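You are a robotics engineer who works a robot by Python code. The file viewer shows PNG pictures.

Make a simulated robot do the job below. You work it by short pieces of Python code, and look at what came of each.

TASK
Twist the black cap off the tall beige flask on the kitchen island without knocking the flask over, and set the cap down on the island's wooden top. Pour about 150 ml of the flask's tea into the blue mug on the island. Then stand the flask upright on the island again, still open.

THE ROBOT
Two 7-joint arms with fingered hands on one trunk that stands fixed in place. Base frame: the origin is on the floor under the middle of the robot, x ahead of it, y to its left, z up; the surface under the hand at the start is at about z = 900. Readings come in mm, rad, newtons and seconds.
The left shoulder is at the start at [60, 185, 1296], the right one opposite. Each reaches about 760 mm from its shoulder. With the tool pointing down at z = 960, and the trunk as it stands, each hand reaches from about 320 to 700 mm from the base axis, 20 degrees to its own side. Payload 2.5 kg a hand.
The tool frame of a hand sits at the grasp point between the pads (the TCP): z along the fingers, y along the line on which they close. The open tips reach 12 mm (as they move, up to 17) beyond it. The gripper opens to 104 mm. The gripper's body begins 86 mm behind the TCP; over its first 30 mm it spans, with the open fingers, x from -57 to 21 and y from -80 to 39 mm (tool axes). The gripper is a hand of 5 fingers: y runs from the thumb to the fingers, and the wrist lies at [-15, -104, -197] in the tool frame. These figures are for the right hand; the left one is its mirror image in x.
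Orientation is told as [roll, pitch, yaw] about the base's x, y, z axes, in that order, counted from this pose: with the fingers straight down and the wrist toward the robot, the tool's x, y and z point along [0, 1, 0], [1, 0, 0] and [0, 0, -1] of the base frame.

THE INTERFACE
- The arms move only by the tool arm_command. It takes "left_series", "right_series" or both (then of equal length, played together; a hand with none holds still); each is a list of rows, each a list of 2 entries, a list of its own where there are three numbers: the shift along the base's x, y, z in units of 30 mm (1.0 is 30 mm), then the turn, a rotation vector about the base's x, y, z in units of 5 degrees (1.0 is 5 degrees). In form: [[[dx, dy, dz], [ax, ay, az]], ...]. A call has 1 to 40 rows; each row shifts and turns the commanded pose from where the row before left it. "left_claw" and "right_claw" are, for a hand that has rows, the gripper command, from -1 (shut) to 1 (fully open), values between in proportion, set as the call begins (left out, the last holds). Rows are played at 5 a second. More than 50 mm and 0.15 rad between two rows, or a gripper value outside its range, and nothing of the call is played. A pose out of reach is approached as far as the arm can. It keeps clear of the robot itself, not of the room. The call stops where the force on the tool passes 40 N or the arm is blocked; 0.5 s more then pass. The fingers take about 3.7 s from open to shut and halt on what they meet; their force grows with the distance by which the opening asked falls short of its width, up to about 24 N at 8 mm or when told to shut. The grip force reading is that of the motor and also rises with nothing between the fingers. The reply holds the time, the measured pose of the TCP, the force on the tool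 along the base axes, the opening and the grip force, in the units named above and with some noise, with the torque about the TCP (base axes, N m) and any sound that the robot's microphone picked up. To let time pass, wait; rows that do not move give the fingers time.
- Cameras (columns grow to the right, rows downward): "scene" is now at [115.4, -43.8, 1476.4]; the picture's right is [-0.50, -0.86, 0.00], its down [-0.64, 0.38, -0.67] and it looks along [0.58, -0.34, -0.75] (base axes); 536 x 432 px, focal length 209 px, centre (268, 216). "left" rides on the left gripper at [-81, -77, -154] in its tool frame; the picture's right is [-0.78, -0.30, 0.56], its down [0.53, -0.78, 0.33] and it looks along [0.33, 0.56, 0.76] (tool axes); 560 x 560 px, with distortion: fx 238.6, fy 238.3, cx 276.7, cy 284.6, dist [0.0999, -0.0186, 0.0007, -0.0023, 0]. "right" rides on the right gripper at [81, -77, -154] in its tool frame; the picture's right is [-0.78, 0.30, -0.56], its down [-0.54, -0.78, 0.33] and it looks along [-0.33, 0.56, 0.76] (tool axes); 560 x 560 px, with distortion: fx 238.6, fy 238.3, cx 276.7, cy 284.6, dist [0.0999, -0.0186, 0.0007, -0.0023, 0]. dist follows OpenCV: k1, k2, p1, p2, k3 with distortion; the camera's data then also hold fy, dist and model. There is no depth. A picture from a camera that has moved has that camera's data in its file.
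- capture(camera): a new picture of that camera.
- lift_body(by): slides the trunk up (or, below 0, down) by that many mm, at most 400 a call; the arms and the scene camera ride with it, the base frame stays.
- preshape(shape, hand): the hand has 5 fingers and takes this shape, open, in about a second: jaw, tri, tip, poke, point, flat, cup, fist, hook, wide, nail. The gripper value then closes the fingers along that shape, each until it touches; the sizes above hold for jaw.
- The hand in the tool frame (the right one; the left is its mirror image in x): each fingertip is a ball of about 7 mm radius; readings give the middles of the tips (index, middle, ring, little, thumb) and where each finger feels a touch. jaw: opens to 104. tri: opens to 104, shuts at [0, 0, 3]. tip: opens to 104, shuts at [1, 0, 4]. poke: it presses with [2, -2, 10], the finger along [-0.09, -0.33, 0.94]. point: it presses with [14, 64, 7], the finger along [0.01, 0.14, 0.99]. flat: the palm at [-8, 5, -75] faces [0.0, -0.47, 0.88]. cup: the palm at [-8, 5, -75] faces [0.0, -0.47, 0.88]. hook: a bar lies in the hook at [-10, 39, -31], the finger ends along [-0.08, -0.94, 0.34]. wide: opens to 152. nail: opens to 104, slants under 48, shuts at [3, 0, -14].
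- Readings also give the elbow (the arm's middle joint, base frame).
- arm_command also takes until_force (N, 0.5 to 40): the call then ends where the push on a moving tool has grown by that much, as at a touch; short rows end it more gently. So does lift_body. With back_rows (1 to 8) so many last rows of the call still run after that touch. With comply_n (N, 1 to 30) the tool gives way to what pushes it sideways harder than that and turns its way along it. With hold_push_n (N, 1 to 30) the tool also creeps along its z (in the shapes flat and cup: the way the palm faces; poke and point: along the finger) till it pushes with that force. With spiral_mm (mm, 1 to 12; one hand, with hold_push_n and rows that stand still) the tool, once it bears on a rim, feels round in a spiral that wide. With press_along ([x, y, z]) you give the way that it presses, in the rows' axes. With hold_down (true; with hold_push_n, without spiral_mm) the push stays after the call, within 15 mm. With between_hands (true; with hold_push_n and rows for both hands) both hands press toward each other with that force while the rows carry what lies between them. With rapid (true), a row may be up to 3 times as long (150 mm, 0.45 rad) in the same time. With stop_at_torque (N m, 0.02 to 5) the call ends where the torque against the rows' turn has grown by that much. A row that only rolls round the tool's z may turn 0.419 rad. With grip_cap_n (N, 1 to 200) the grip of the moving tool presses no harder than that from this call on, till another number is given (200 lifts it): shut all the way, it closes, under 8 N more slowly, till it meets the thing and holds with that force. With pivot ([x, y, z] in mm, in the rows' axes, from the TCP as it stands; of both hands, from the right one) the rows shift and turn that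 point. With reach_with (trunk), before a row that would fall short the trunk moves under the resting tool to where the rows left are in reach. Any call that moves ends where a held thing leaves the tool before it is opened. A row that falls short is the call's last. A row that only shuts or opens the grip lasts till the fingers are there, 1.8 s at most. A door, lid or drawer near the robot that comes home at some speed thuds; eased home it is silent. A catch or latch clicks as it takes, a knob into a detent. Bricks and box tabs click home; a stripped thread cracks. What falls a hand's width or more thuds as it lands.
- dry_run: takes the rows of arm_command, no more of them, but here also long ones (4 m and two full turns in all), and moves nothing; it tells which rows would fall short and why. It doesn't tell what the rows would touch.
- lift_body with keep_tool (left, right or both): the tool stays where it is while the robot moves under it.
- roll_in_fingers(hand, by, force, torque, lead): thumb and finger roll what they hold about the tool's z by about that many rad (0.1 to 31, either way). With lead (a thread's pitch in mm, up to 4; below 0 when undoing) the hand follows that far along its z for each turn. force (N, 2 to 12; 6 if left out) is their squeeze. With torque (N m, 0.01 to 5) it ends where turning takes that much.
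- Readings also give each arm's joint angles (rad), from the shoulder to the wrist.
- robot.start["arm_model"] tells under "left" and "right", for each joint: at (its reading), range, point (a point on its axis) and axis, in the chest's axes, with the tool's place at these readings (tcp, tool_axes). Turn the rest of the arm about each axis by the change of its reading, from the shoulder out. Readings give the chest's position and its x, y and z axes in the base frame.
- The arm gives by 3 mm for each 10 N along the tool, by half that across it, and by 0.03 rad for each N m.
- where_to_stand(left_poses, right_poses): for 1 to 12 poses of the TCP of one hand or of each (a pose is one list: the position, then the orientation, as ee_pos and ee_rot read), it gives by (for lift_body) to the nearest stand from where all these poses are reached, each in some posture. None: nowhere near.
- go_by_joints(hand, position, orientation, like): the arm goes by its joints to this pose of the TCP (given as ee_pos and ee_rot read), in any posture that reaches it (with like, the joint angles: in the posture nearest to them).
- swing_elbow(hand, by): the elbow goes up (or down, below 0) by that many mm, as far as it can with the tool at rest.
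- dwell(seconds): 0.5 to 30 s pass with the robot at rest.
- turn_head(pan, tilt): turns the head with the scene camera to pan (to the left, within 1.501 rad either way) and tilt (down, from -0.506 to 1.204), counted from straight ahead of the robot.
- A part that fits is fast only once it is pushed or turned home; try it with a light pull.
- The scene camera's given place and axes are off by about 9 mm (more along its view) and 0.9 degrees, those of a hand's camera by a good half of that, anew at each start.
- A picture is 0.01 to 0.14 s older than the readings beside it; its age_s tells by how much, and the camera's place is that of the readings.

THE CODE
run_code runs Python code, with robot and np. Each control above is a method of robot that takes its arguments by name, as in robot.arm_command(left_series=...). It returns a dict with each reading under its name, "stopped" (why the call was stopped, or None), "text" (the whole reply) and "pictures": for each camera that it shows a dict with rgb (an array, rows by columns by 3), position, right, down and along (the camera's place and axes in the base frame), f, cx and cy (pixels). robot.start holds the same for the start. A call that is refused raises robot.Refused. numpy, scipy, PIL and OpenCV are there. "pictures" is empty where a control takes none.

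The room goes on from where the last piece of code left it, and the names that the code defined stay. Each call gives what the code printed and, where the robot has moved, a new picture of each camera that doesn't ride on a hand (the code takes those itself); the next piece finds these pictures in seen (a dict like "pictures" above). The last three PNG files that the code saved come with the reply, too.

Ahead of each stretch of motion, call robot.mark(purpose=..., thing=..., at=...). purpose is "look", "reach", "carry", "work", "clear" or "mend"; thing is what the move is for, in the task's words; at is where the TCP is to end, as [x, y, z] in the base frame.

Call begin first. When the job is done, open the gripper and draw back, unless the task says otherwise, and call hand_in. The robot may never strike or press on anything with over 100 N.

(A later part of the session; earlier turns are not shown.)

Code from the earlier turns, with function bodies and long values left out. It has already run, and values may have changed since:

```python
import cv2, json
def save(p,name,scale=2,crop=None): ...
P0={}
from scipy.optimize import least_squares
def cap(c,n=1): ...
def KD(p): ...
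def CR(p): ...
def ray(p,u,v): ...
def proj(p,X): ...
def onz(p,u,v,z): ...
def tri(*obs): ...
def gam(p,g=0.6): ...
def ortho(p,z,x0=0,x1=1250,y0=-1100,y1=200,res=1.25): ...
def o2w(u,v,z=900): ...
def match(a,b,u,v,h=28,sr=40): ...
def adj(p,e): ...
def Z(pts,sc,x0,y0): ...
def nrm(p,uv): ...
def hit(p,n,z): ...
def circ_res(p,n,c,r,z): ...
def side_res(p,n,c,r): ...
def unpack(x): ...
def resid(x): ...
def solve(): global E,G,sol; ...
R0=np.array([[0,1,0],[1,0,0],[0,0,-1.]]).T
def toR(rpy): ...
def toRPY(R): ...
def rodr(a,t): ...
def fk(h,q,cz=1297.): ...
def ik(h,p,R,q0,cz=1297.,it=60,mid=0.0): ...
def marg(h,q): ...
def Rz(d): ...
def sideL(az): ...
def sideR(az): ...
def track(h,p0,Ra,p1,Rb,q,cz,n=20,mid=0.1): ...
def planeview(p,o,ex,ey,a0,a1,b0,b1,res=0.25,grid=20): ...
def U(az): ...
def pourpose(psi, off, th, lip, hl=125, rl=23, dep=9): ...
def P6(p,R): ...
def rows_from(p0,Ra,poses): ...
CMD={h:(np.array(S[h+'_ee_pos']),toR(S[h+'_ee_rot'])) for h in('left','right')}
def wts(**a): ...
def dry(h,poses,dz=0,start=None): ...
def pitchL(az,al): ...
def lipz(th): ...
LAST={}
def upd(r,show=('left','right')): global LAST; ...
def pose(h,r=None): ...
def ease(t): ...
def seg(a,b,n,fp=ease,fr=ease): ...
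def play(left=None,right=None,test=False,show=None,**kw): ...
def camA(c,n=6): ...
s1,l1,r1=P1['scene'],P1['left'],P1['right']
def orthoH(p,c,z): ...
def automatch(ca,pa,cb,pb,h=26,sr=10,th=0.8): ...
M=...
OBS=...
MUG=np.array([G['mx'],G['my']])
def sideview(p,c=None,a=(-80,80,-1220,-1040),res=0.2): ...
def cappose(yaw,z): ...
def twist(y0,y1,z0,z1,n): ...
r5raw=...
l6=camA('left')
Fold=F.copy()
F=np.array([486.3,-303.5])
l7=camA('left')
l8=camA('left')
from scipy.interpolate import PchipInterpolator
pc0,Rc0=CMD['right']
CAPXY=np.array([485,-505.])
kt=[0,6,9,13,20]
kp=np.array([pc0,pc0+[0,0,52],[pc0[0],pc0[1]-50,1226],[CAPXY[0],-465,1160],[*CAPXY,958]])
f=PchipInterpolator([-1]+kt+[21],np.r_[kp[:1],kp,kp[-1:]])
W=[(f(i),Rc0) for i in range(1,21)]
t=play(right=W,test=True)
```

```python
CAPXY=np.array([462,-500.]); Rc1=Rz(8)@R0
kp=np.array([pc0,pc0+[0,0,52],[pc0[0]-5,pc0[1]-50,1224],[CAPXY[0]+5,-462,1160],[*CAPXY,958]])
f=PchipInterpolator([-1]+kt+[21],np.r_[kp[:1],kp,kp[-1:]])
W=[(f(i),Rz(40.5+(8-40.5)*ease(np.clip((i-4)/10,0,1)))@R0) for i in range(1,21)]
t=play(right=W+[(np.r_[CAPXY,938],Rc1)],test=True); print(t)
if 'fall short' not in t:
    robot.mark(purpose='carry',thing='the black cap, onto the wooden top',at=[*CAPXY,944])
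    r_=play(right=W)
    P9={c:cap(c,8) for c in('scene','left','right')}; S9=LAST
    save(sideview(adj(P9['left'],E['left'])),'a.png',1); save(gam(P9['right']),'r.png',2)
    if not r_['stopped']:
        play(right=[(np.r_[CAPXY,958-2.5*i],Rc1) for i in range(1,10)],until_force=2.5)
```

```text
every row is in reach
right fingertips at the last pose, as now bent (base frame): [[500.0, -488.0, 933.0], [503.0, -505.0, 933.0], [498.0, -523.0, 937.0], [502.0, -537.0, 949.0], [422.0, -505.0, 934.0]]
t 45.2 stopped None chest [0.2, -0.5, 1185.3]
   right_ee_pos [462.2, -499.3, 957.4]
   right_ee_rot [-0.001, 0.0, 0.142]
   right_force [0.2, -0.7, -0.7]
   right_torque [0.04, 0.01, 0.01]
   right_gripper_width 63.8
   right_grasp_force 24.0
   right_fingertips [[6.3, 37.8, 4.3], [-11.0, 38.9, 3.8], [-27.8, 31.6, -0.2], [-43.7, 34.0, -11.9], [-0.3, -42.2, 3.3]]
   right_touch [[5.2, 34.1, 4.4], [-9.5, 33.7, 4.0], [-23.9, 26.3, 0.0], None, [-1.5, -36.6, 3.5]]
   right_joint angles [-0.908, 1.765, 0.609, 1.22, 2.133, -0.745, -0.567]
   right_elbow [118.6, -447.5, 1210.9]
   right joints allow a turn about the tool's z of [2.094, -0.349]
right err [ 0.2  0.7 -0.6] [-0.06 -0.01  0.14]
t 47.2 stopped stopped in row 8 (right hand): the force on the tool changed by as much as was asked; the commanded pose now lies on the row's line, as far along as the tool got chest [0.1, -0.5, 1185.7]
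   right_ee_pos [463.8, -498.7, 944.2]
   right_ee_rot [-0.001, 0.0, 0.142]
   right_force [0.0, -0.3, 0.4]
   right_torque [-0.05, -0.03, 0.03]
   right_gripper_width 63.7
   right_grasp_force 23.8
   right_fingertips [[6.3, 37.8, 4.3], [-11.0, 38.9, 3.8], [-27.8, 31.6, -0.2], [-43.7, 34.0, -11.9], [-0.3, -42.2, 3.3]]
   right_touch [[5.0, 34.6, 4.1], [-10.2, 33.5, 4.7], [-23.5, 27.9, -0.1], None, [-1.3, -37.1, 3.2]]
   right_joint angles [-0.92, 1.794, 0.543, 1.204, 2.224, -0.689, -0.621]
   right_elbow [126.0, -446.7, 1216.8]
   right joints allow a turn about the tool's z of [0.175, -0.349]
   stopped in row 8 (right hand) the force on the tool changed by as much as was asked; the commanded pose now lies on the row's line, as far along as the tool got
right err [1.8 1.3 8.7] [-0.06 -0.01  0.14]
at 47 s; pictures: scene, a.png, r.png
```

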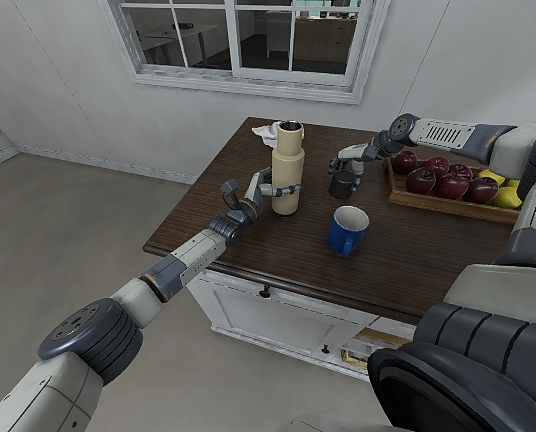

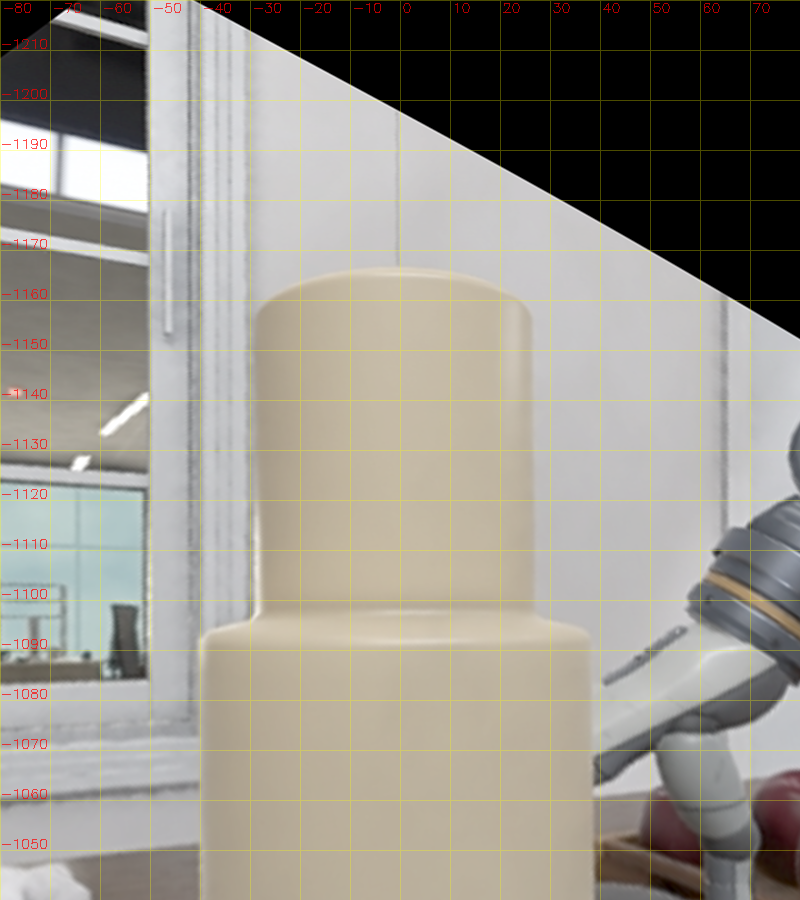

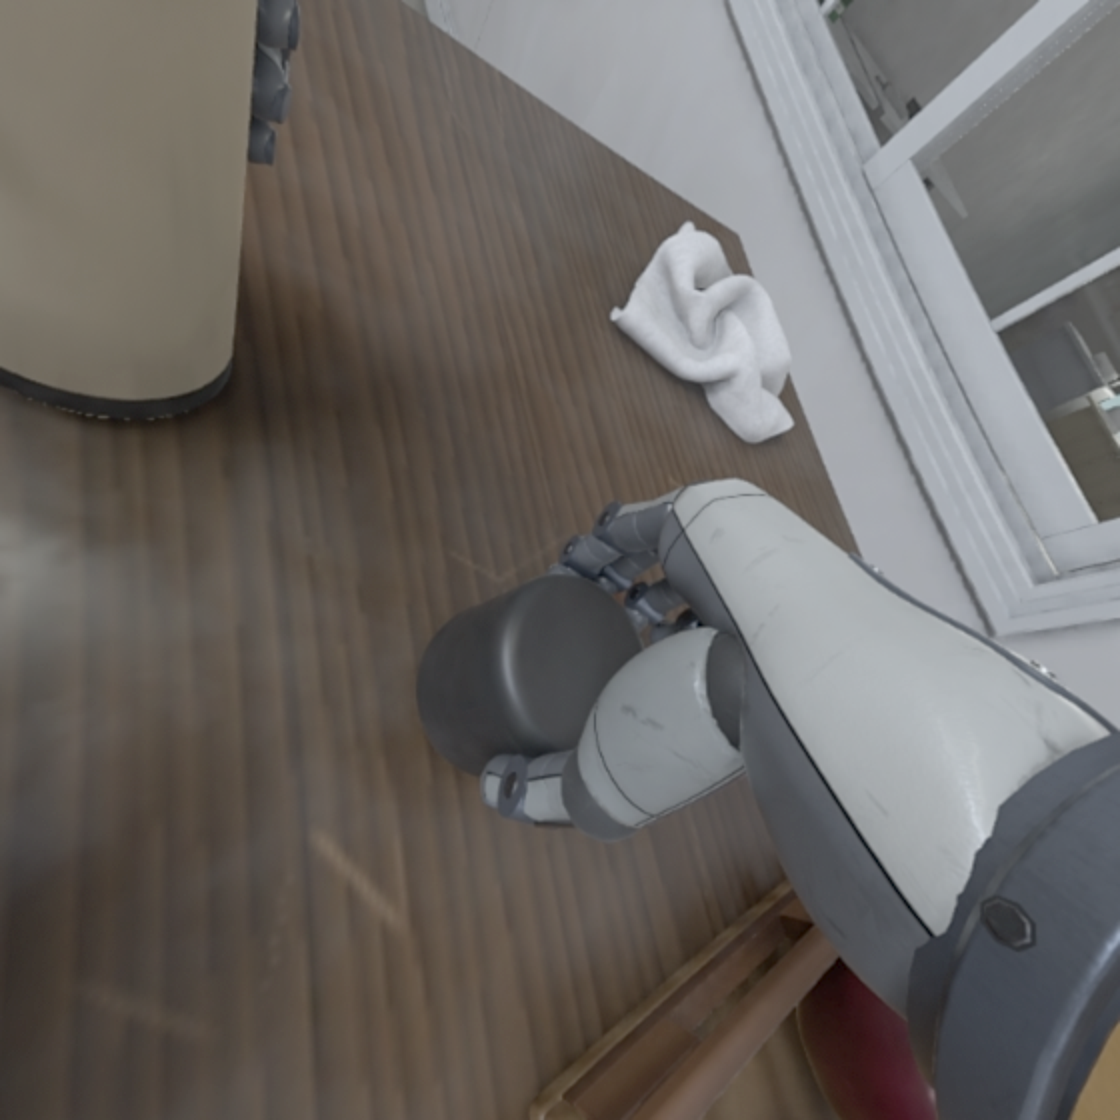

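```python
p0=CMD['right'][0]; pV=np.array([272,-508,1116.])
kp=np.array([p0,p0+[0,0,48],[410,-503,1050],pV])
f=PchipInterpolator([-1,0,4,7,14,15],np.r_[kp[:1],kp,kp[-1:]])
W=[CMD['right']]*3+[(f(i),Rc1) for i in range(1,15)]
t=play(right=W,test=True); print(t)
if 'fall short' not in t:
    robot.mark(purpose='clear',thing='the black cap',at=pV.tolist())
    r_=play(right=W,right_claw=0.8,show=('left','right'))
    P10={c:cap(c,10) for c in('scene','left','right')}; S10=LAST
    save(gam(P10['right']),'r.png',2); save(gam(P10['scene']),'s.png',6,(215,100,395,265))
    uv=proj(adj(P10['right'],E['right']),np.r_[MUG,960])[0].astype(int); MC=(uv[0]-70,uv[1]-55,uv[0]+70,uv[1]+55); print(MC); save(gam(P10['right']),'m.png',8,MC)
```

```text
every row is in reach
right fingertips at the last pose, as now bent (base frame): [[308.0, -498.0, 1112.0], [311.0, -514.0, 1112.0], [306.0, -531.0, 1116.0], [310.0, -547.0, 1128.0], [229.0, -515.0, 1113.0]]
t 51.6 stopped None chest [0.2, -0.5, 1185.8]
   left_ee_pos [484.5, -314.7, 1013.0]
   left_ee_rot [-1.57, -0.004, -0.173]
   left_force [-0.7, 0.1, -0.3]
   left_torque [-0.03, -0.14, 0.02]
   left_gripper_width 57.6
   left_grasp_force 23.2
   left_fingertips [[-5.3, 37.3, 4.3], [11.1, 37.3, 4.3], [26.7, 39.1, 0.4], [41.7, 41.4, -12.5], [-0.4, -38.5, 2.4]]
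   left_touch [[-6.0, 33.4, -0.8], [10.2, 32.6, 2.8], [27.6, 34.5, -2.0], [42.5, 36.5, -12.9], [-1.0, -35.2, -0.4]]
   left_joint angles [1.023, -0.178, -1.459, 0.904, -2.103, -0.173, -1.595]
   left_elbow [287.9, 117.6, 1053.2]
   right_ee_pos [270.7, -509.1, 1114.9]
   right_ee_rot [0.0, -0.002, 0.137]
   right_force [-0.1, 0.7, -0.5]
   right_torque [-0.01, -0.02, 0.0]
   right_gripper_width 91.0
   right_grasp_force 0.0
   right_fingertips [[6.1, 53.0, 4.2], [-11.1, 53.7, 3.5], [-26.9, 55.2, 0.2], [-42.8, 52.7, -17.8], [0.3, -55.0, 3.0]]
   right_joint angles [-0.37, 1.199, 1.368, 1.637, 1.475, -1.927, -0.394]
   right_elbow [32.1, -443.8, 1113.0]
   right joints allow a turn about the tool's z of [1.396, -0.698]
right err [-1.3 -1.1 -1.1] [ 0.02 -0.11 -0.15]
(np.int64(54), np.int64(203), np.int64(194), np.int64(313))
at 52 s; pictures: scene, r.png, s.png, m.png
```

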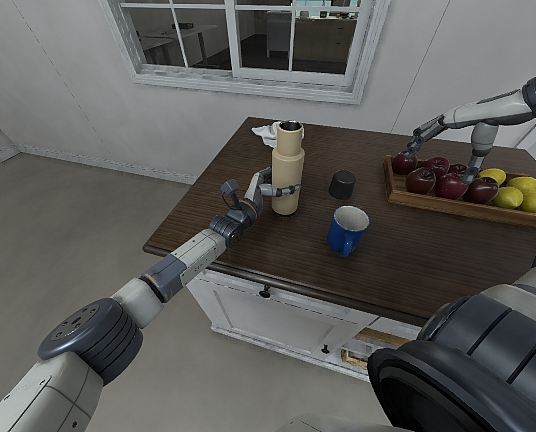

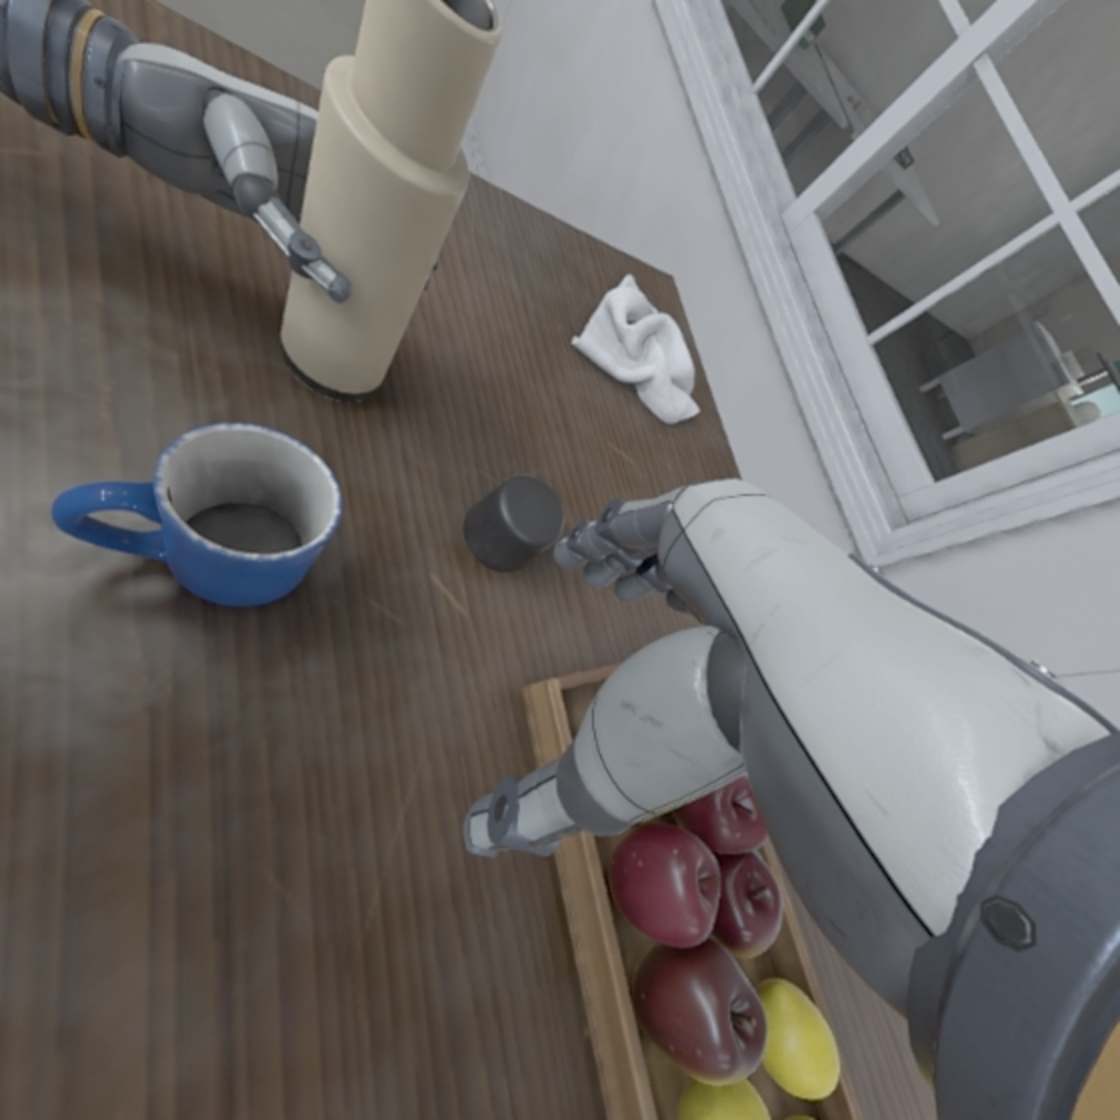

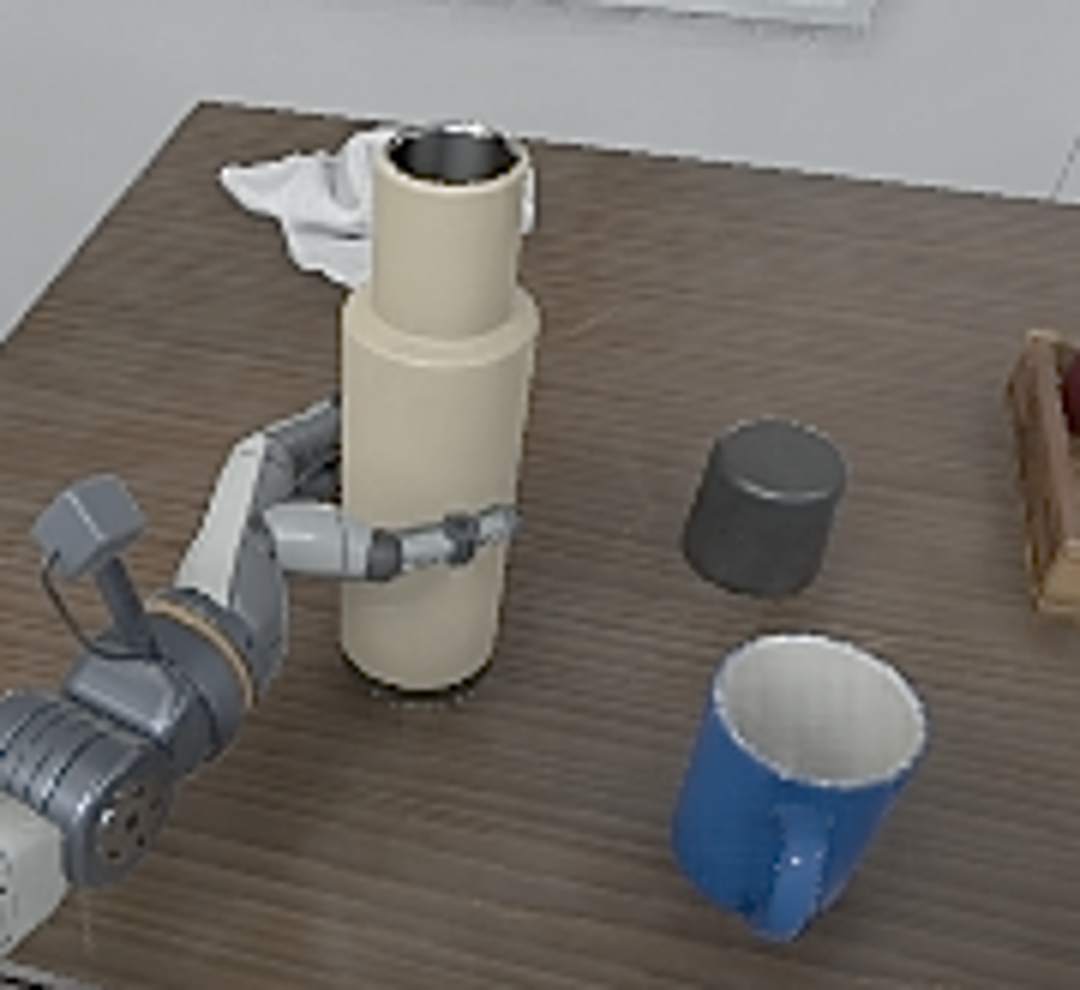

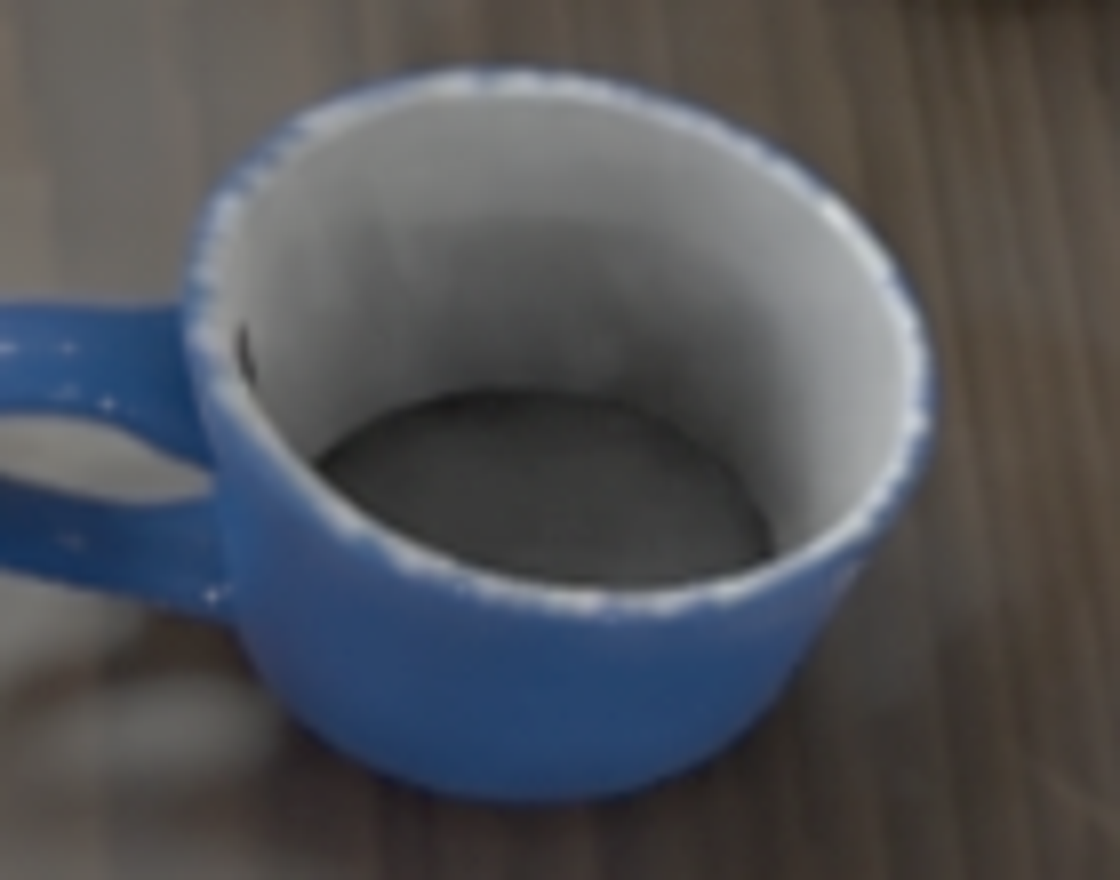

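```python
print([k for k in robot.capture(camera='right').keys()])
r10=P10['right']
M+=automatch('right',r10,'right',r1)+automatch('right',r10,'right',P0['right'])+automatch('right',r10,'right',P9['right'],th=.75)+automatch('right',r5raw,'right',r1,th=.75)
OBS+=[('right',r10,'rim',Z([(203,290),(230,200),(320,120),(450,82),(560,82),(700,125),(830,210),(910,330),(915,440),(860,530),(740,590),(600,605),(450,575),(340,520),(240,410)],8,54,203)),
('right',r10,'floor',Z([(325,455),(390,412),(460,392),(530,388),(620,403),(700,445),(750,497),(773,540)],8,54,203)),
('right',r10,'mside',Z([(215,490),(226,580),(850,585),(810,645)],8,54,203))]
solve()
MUG=np.array([G['mx'],G['my']])
R10=adj(r10,E['right'])
ex,ey=np.array([0,-1.,0]),np.array([-1.,0,0])
ims=[planeview(adj(p,E['right']),np.r_[MUG,z],ex,ey,-50,50,-50,50,res=0.2,grid=10) for z in (G['mz'],G['zt']+G['flz']) for p in (r10,P0['right'],r5raw)]
save(np.vstack([np.hstack(ims[:3]),np.hstack(ims[3:])]),'a.png',1)
save(np.hstack([sideview(adj(l1,E['left']),MUG,(-60,60,-1020,-870)),sideview(adj(P10['left'],E['left']),MUG,(-60,60,-1020,-870))]),'b.png',1)
ims=[planeview(adj(P10[c],E[c]),np.r_[F,1157],ex,ey,-50,50,-50,50,res=0.2,grid=10) for c in ('right','scene','left')]
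save(np.hstack(ims),'c.png',1)
```

```text
['stopped', 'text', 'taken', 'pictures']
right right 10
right right 23
right right 8
right right 4
{'scene': array([-2.943,  1.445, 14.806, -0.137,  0.696,  0.552]), 'left': array([-0.751,  2.76 , -6.412, -0.356, -0.652,  0.136]), 'right': array([ 0.297, -3.402,  2.565,  0.586, -0.466,  0.048])}
{'zt': (900.4, 0.9), 'fx': (487.2, 0.3), 'fy': (-304.6, 0.3), 'fr': (38.2, 0.2), 'zb': (10.9, 1.5), 'cbr': (37.7, 0.5), 'cbz': (1099.4, 1.6), 'ctr': (34.7, 0.3), 'ctz': (1156.7, 1.2), 'mx': (309.9, 0.5), 'my': (-367.6, 0.3), 'mr': (37.8, 0.2), 'mz': (995.1, 1.3), 'flr': (33.5, 0.6), 'flz': (8.2, 1.7), 'mor': (38.6, 0.4)}
rms 0.5222747872988678 3.9557339635488598
at 52 s; pictures: a.png, b.png, c.png
```

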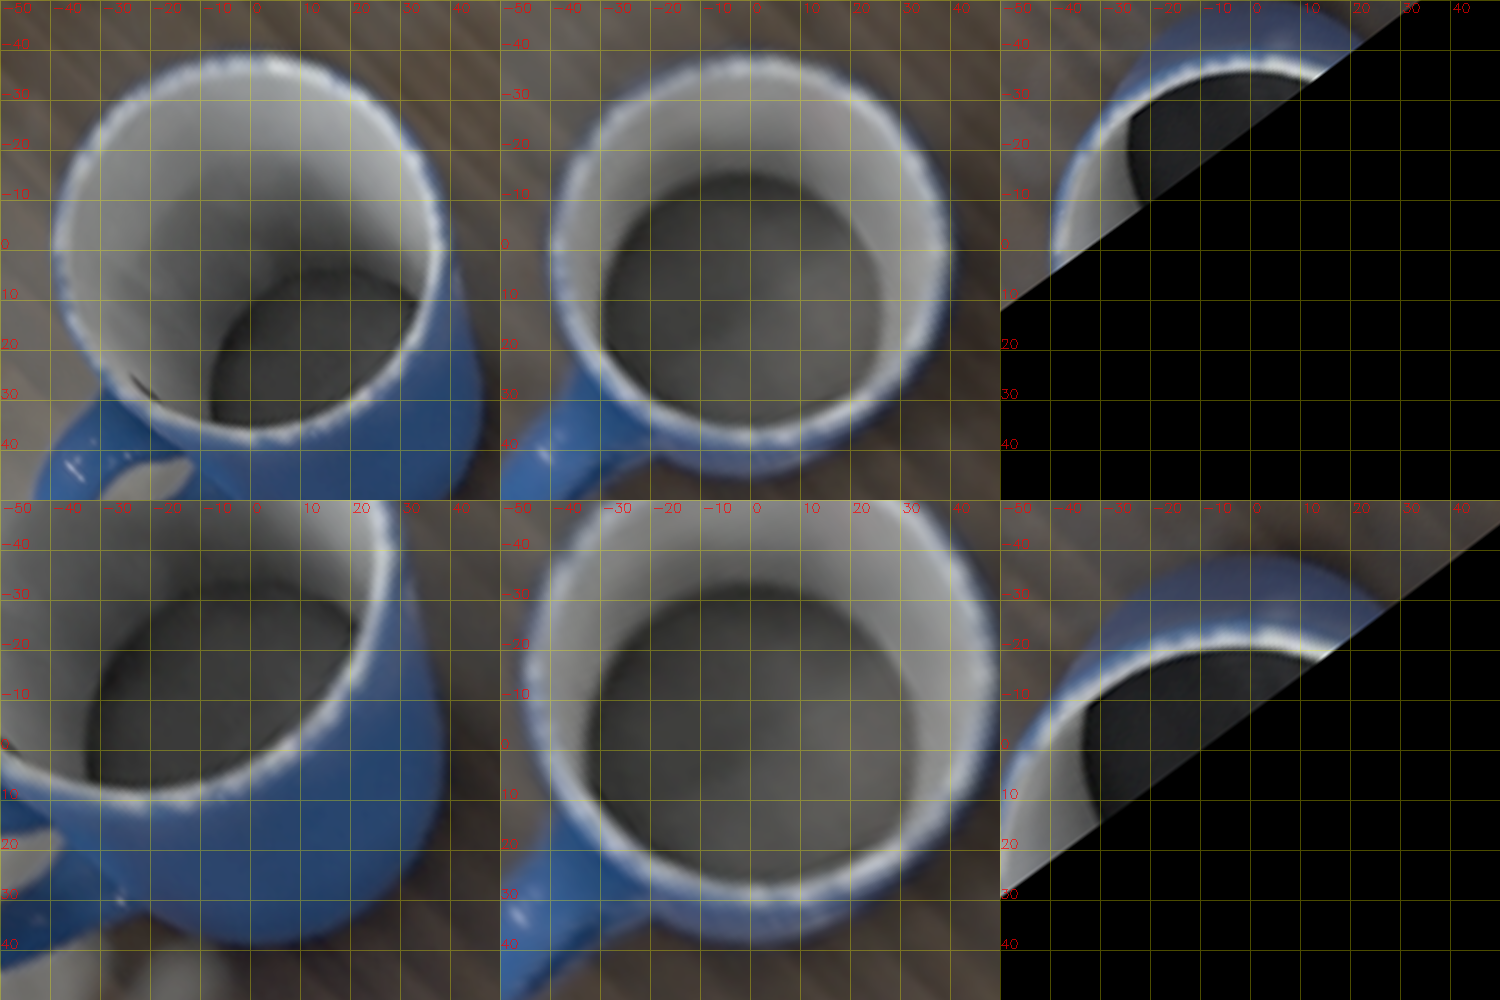

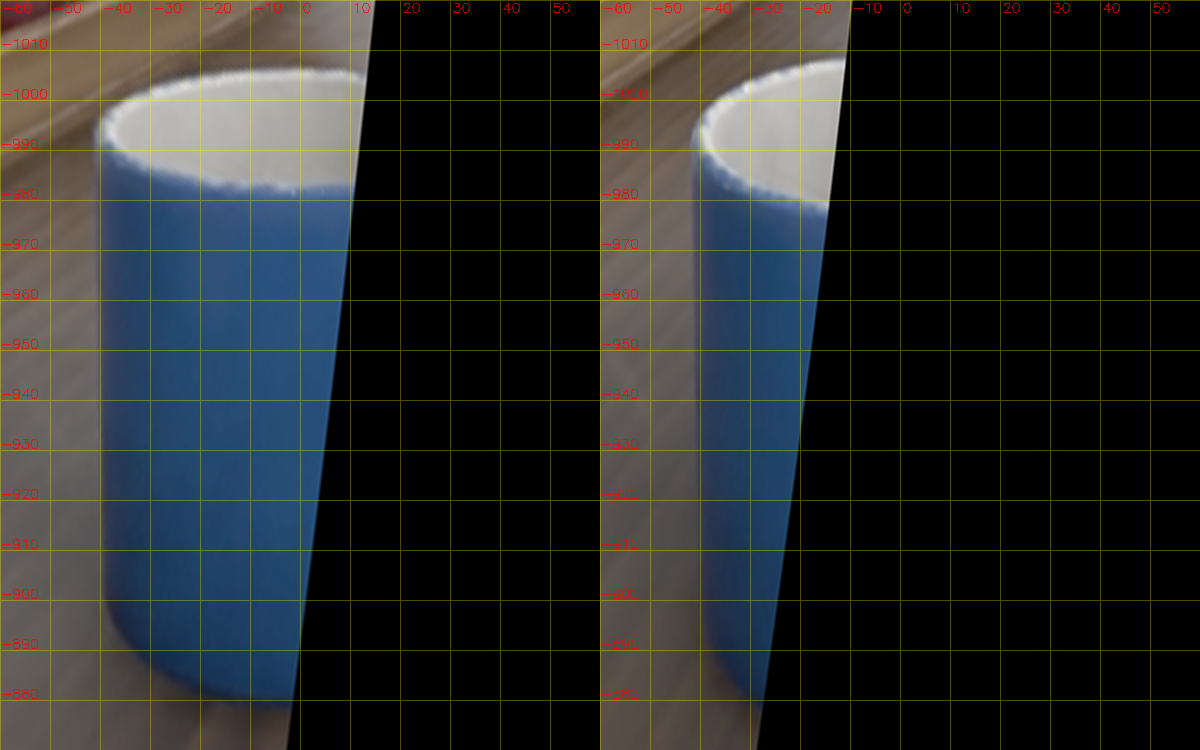

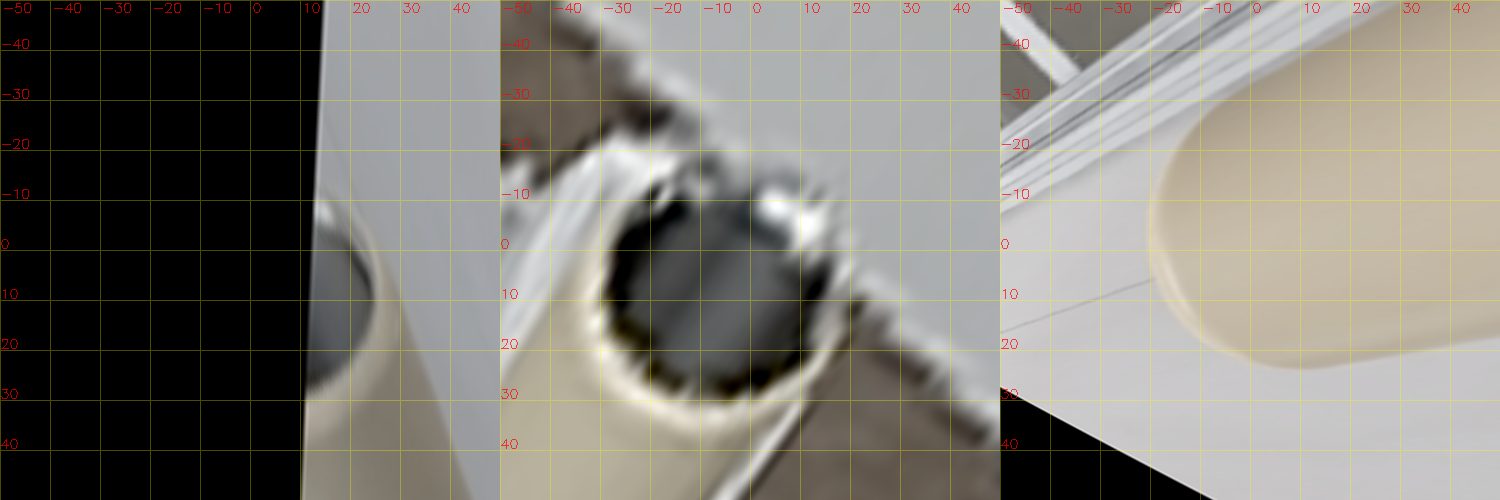

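```python
PSI=-160.5; OFF=29.5; D=U(PSI); HL=139.5; RL=25; DEP=10.5
def lipS(th):
    t=np.radians(th); s_t=188+(150-188)*ease(min(th/58,1)); return max(15,s_t-HL*np.sin(t)-RL*np.cos(t))
def lipZ(th):
    t=np.radians(th); return max(1018-max(0,th-70)*0.4,923+252*np.cos(t)+13.2*np.sin(t))
CORR=np.zeros(3)
def PP(th): return pourpose(PSI,OFF,th,np.r_[MUG,lipZ(th)]-D*lipS(th)+CORR,HL,RL,DEP)
gx,gy,gz=np.meshgrid(np.arange(-35,35.1,1),np.arange(-35,35.1,1),np.arange(5.5,252,1)); 
ins=(gx**2+gy**2)<np.where(gz<189,34.2,23.5)**2; vx,vz=gx[ins],gz[ins]
def Vcap(th,dh=0): t=np.radians(th); return np.clip(252*np.cos(t)-23.5*np.sin(t)+dh-(vz*np.cos(t)-vx*np.sin(t))+.5,0,1).sum()/1000
for th in [0,20,40,50,58,62,66,70,74,78,82,86,90]: print(th,round(Vcap(th)),round(lipS(th)),round(lipZ(th)),PP(th)[0].round())
print(CMD['left'][0])
W=[]; p0=CMD['left'][0]
for i in range(1,17):
    th=40*ease(np.clip((i-3)/13,0,1)); p,R=PP(th); W.append((p+(p0-PP(0)[0])*(1-ease(min(i/6,1))),R))
t=play(W+[PP(x) for x in (50,58,64,70,76,82,88,92)],test=True); print(t)
if 'fall short' not in t:
    robot.mark(purpose='carry',thing='the tall beige flask, to the blue mug',at=W[-1][0].tolist())
    play(W+[W[-1]]*6); TH=40
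    P11={c:camA(c,8) for c in('scene','left','right')}; S11=LAST
    save(gam(P11['right']),'r.png',3.5,(0,0,300,330)); save(gam(P11['left']),'l.png',2)
```

```text
0 787 163 1175 [ 485. -315. 1036.]
20 772 106 1164 [ 476. -319. 1040.]
40 753 50 1125 [ 459. -325. 1030.]
50 738 29 1095 [ 453. -327. 1021.]
58 713 18 1068 [ 452. -327. 1011.]
62 692 15 1053 [ 452. -327. 1005.]
66 664 15 1038 [ 455. -326.  999.]
70 624 15 1022 [ 457. -325.  993.]
74 562 15 1016 [ 459. -325.  997.]
78 460 15 1015 [ 460. -324. 1005.]
82 323 15 1013 [ 460. -324. 1013.]
86 186 15 1012 [ 460. -324. 1022.]
90 68 15 1010 [ 459. -325. 1030.]
[ 484.901 -315.018 1014.   ]
every row is in reach
left fingertips at the last pose, as now bent (base frame): [[458.0, -347.0, 1062.0], [474.0, -341.0, 1064.0], [488.0, -333.0, 1067.0], [499.0, -319.0, 1076.0], [452.0, -308.0, 997.0]]
t 56.0 stopped None chest [-0.9, -0.7, 1188.1]
   left_ee_pos [459.1, -323.8, 1028.1]
   left_ee_rot [-1.178, -0.592, -0.298]
   left_force [0.0, -0.1, -6.1]
   left_mean force [0.27, -0.02, -5.28]
   left_torque [-0.14, 0.08, 0.02]
   left_gripper_width 57.7
   left_grasp_force 23.9
   left_fingertips [[-5.3, 37.3, 4.3], [11.0, 36.6, 3.8], [27.8, 39.4, 0.1], [42.8, 39.5, -13.1], [-0.4, -38.5, 2.4]]
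   left_touch [[-5.8, 32.4, 1.1], [10.2, 32.4, 1.3], [27.5, 34.0, -1.4], [43.0, 34.8, -13.4], [-0.7, -34.8, -0.6]]
   left_joint angles [0.927, -0.171, -1.269, 1.061, -2.318, -0.079, -2.265]
   left_elbow [273.0, 119.3, 1034.7]
   left joints allow a turn about the tool's z of [0.524, 0.0]
left err [ 0.2  0.8 -2.3] [ 0.07  0.08 -0.09]
at 56 s; pictures: scene, r.png, l.png
```

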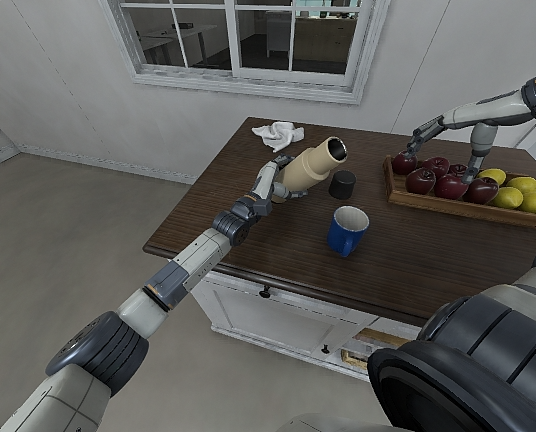

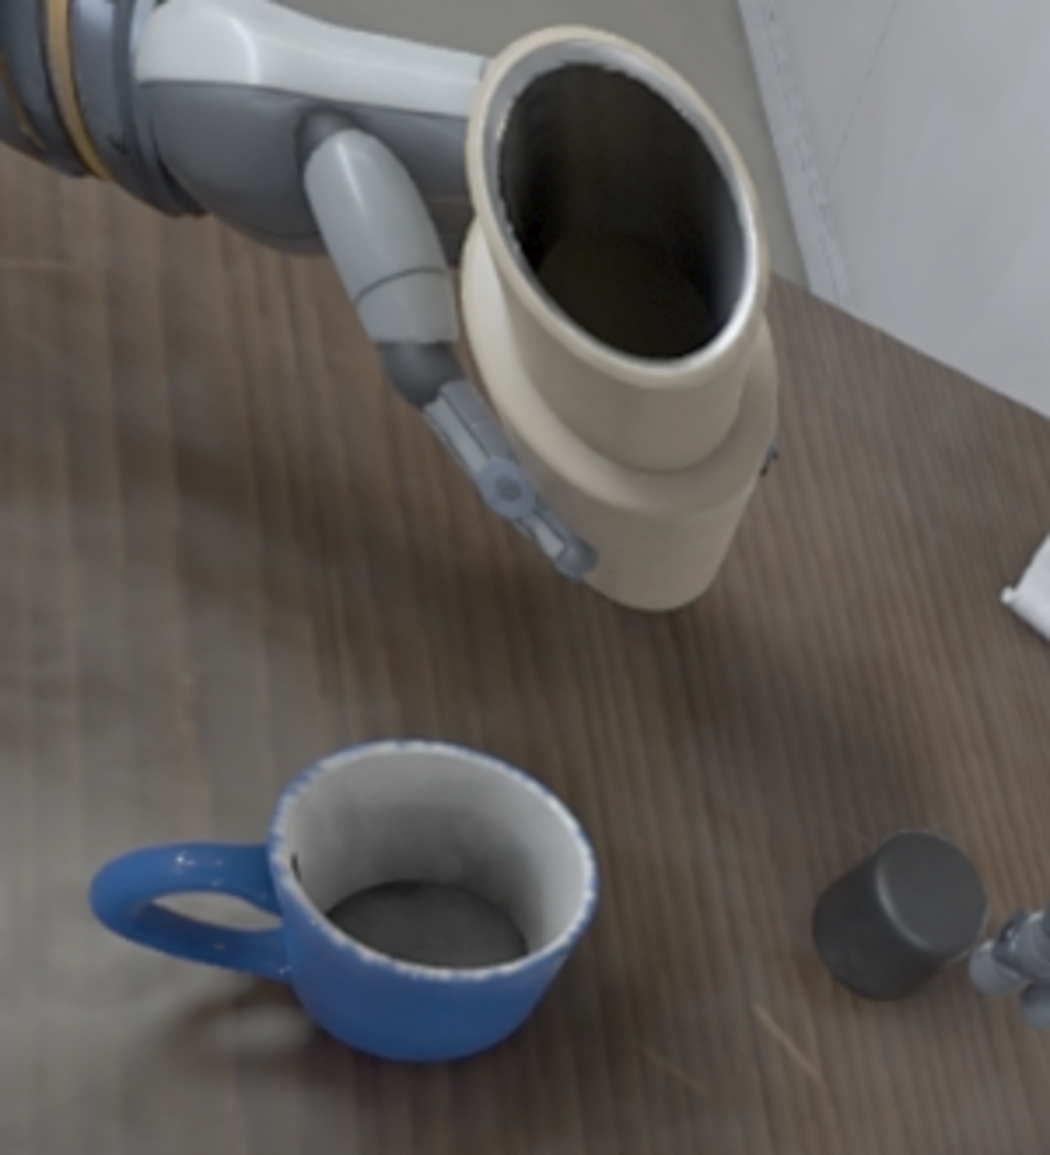

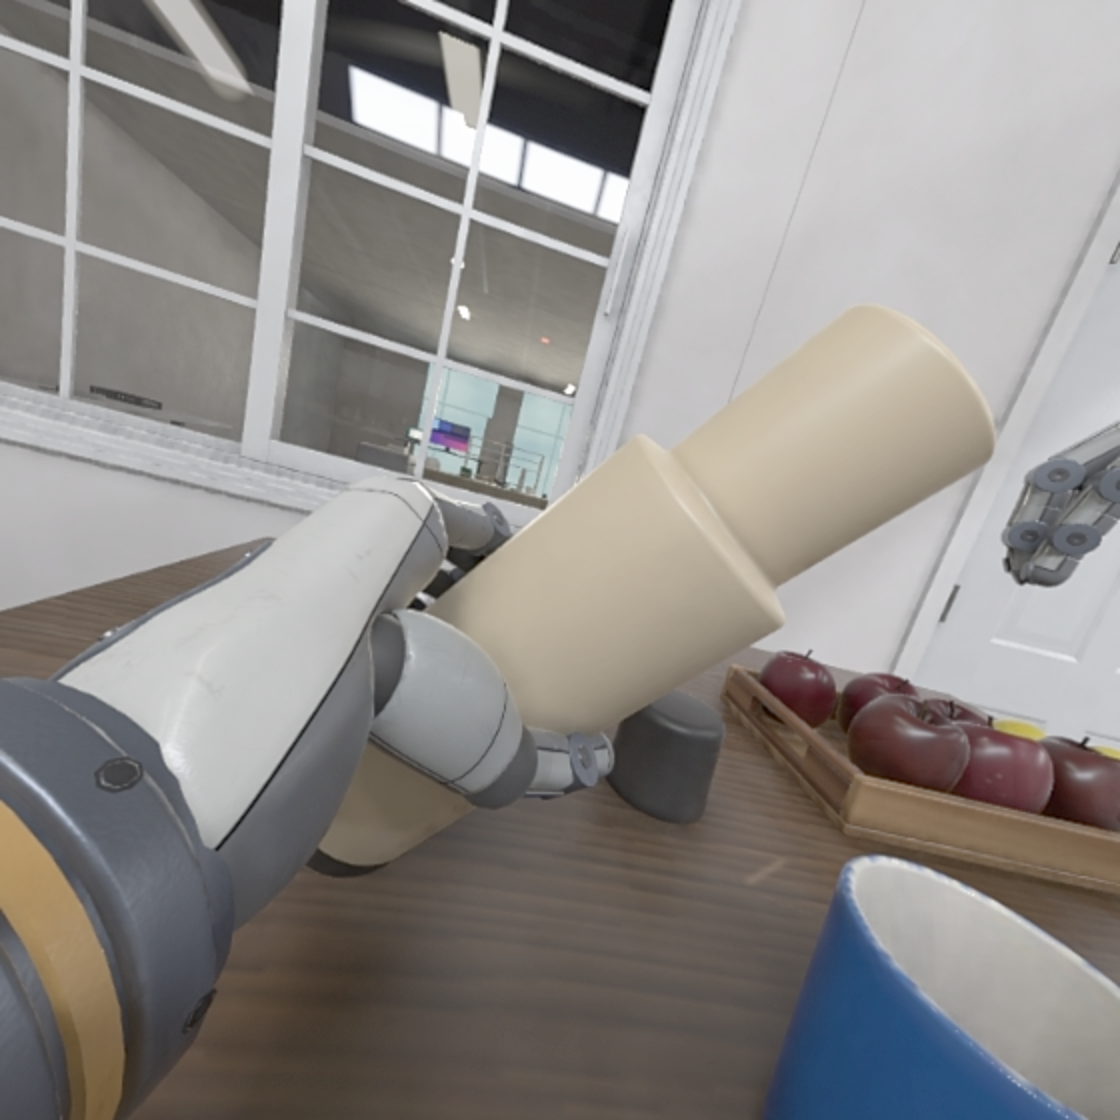

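```python
def capf(c,n):
    ps=[robot.capture(camera=c)['pictures'][c] for _ in range(n)]
    p=dict(ps[-1]); p['rgb']=np.mean([q['rgb'].astype(float) for q in ps],0)
    for k in('position','right','down','along'): p[k]=np.mean([q[k] for q in ps],0)
    return adj(p,E[c])
rf=capf('right',30)
a=np.clip(rf['rgb']/25.,0,1)**0.7*255; save(a.astype(np.uint8),'a.png',9,(125,0,230,115))
def flaskfit(obs,tool,x0=None):
    pt,Rt=tool
    def geom(x):
        ax=np.array([-1,np.tan(np.radians(x[2])),np.tan(np.radians(x[3]))]); ax/=np.linalg.norm(ax)
        return pt+Rt@np.array([0,x[0],x[1]]),Rt@ax
    def res(x):
        c,ax=geom(x); out=[[x[0]/3,(x[1]+10.5)/3,(x[5]-27.2)/.3]]
        for p,k,uv in obs:
            d=nrm(p,uv)@CR(p); d/=np.linalg.norm(d,axis=1)[:,None]; o=np.array(p['position'])
            if k in('body','neck'):
                w=np.cross(d,ax); w/=np.linalg.norm(w,axis=1)[:,None]; out.append((np.abs(w@(c-o))-(38.2 if k=='body' else x[5]))/.5)
            else:
                h,rr={'mouth':(x[4]-1.5,x[5]-.3),'inner':(x[4]-2,x[6]),'bottom':(x[4]-x[7],38.2)}[k]
                e1=np.cross(ax,[0,0,1.]);e1/=np.linalg.norm(e1);e2=np.cross(ax,e1); an=np.radians(np.arange(0,360,.25))
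                Q=c+ax*h+rr*(np.outer(np.cos(an),e1)+np.outer(np.sin(an),e2)); T=-np.outer(np.sin(an),e1)+np.outer(np.cos(an),e2)
                for di in d:
                    j=np.argmin(np.linalg.norm(np.cross(Q-o,di),axis=1)); w=np.cross(T[j],di); out.append([(Q[j]-o)@w/np.linalg.norm(w)/.5])
        out.append([(x[7]-242)/5,(x[6]-22)/5])
        return np.concatenate(out)
    so=least_squares(res,[0,-10.5,0,0,139.5,27.2,22,242],diff_step=None); c,ax=geom(so.x)
    dn=np.array([0,0,-1.]); dn-=ax*(dn@ax); dn/=np.linalg.norm(dn)
    print('fit',so.x,'rms',np.sqrt(np.mean(so.fun**2)),'tilt',np.degrees(np.arccos(ax[2])),'az',np.degrees(np.arctan2(ax[1],ax[0])),'lip',c+ax*so.x[4]+dn*RL)
    return so.x,c,ax
obs=[(P11['right'],'mouth',Z([(467,160),(485,75),(565,25),(660,62),(735,155),(768,260)],3.5,0,0)),
(P11['right'],'inner',Z([(500,170),(520,95),(575,65),(650,90),(715,165),(745,250),(722,325),(660,360),(590,335),(525,260)],3.5,0,0)),
(P11['right'],'bottom',Z([(615,600),(660,610),(700,595)],3.5,0,0)),
(P11['left'],'mouth',Z([(865,305),(920,325),(965,372),(994,435)],2,0,0)),
(P11['left'],'neck',Z([(690,436),(760,379),(830,322),(795,577),(880,526),(965,475)],2,0,0)),
(P11['left'],'body',Z([(450,591),(540,514),(620,447),(630,716),(700,675),(765,637)],2,0,0))]
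xf,cf,axf=flaskfit(obs,pose('left'))
print('plan lip',np.r_[MUG,lipZ(40)]-D*lipS(40))
```

```text
fit [ -0.137 -10.97    1.688  -2.582 142.088  27.157  22.039 232.348] rms 0.6813674498580363 tilt 37.22783888863817 az -162.80848834207333 lip [ 358.59  -344.682 1129.518]
plan lip [ 356.976 -350.996 1124.528]
at 56 s; pictures: a.png
```

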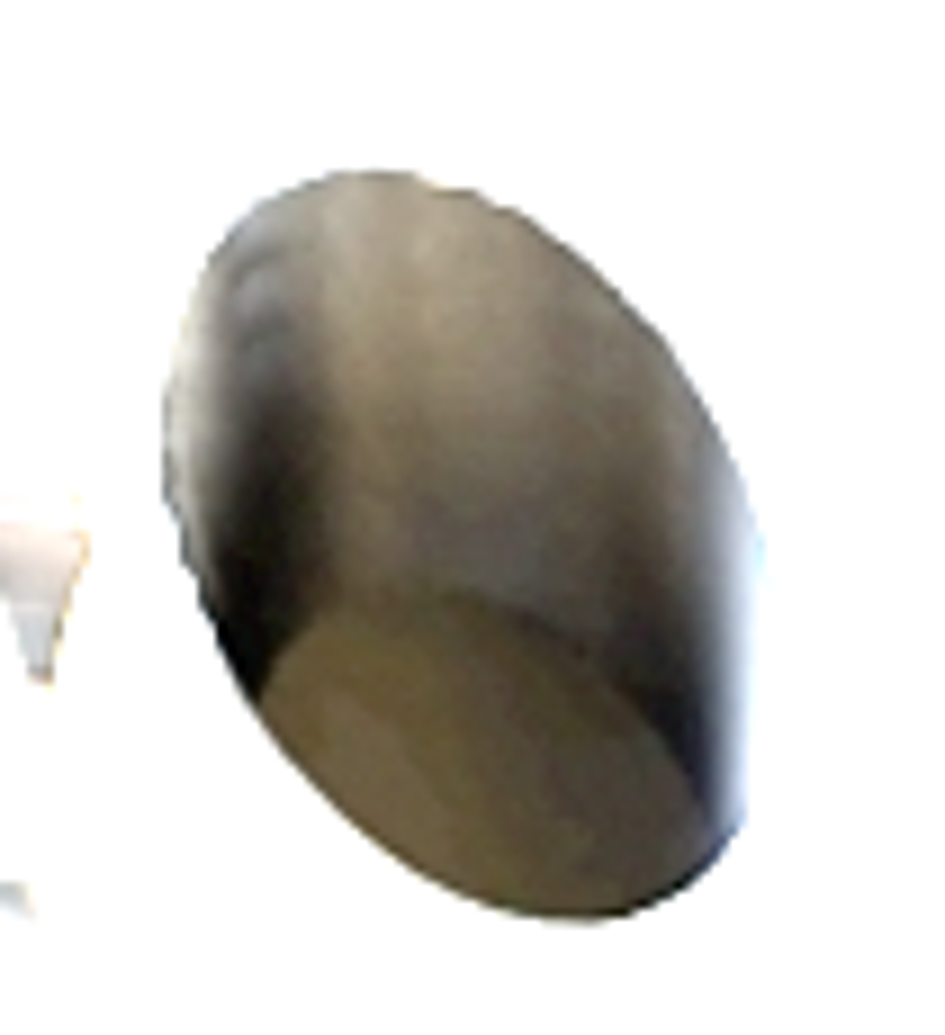

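```python
def cylhit(p,uv,c,ax,rr):
    d=nrm(p,uv)@CR(p); o=np.array(p['position']); out=[]
    for di in d:
        a=di-ax*(di@ax); b=(o-c)-ax*((o-c)@ax); t=np.roots([a@a,2*a@b,b@b-rr*rr]).real.max(); X=o+t*di; out.append([(X-c)@ax-xf[4],X[2]])
    return np.array(out).T
uv=Z([(265,685),(300,635),(360,598),(430,595),(500,618),(580,665),(650,725),(705,800)],9,125,0)
for rr in (21,22,23,24): print(rr,cylhit(rf,uv,cf,axf,rr).round(1))
a=cv2.cvtColor(P10['left']['rgb'],cv2.COLOR_RGB2LAB)[...,2].astype(float); b=cv2.cvtColor(P11['left']['rgb'],cv2.COLOR_RGB2LAB)[...,2].astype(float)
save(np.clip((np.stack([a,b,b],-1)-128)*12,0,255).astype(np.uint8),'a.png',3,(140,130,520,450))
```

```text
21 [[ -52.3  -53.7  -54.3  -55.5  -56.7  -56.5  -53.8  -48.7]
 [1102.6 1105.1 1108.4 1110.4 1111.3 1112.3 1113.8 1115.4]]
22 [[ -56.8  -56.9  -57.   -57.9  -59.   -59.   -56.7  -52.8]
 [1099.9 1103.2 1106.9 1109.1 1110.  1111.  1112.2 1113.1]]
23 [[ -60.9  -60.1  -59.5  -60.2  -61.3  -61.5  -59.5  -56.7]
 [1097.4 1101.4 1105.5 1107.8 1108.7 1109.6 1110.6 1110.9]]
24 [[ -64.7  -63.2  -62.1  -62.6  -63.7  -63.9  -62.3  -60.3]
 [1095.1 1099.6 1104.  1106.4 1107.4 1108.3 1109.1 1108.9]]
at 56 s; pictures: a.png
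```

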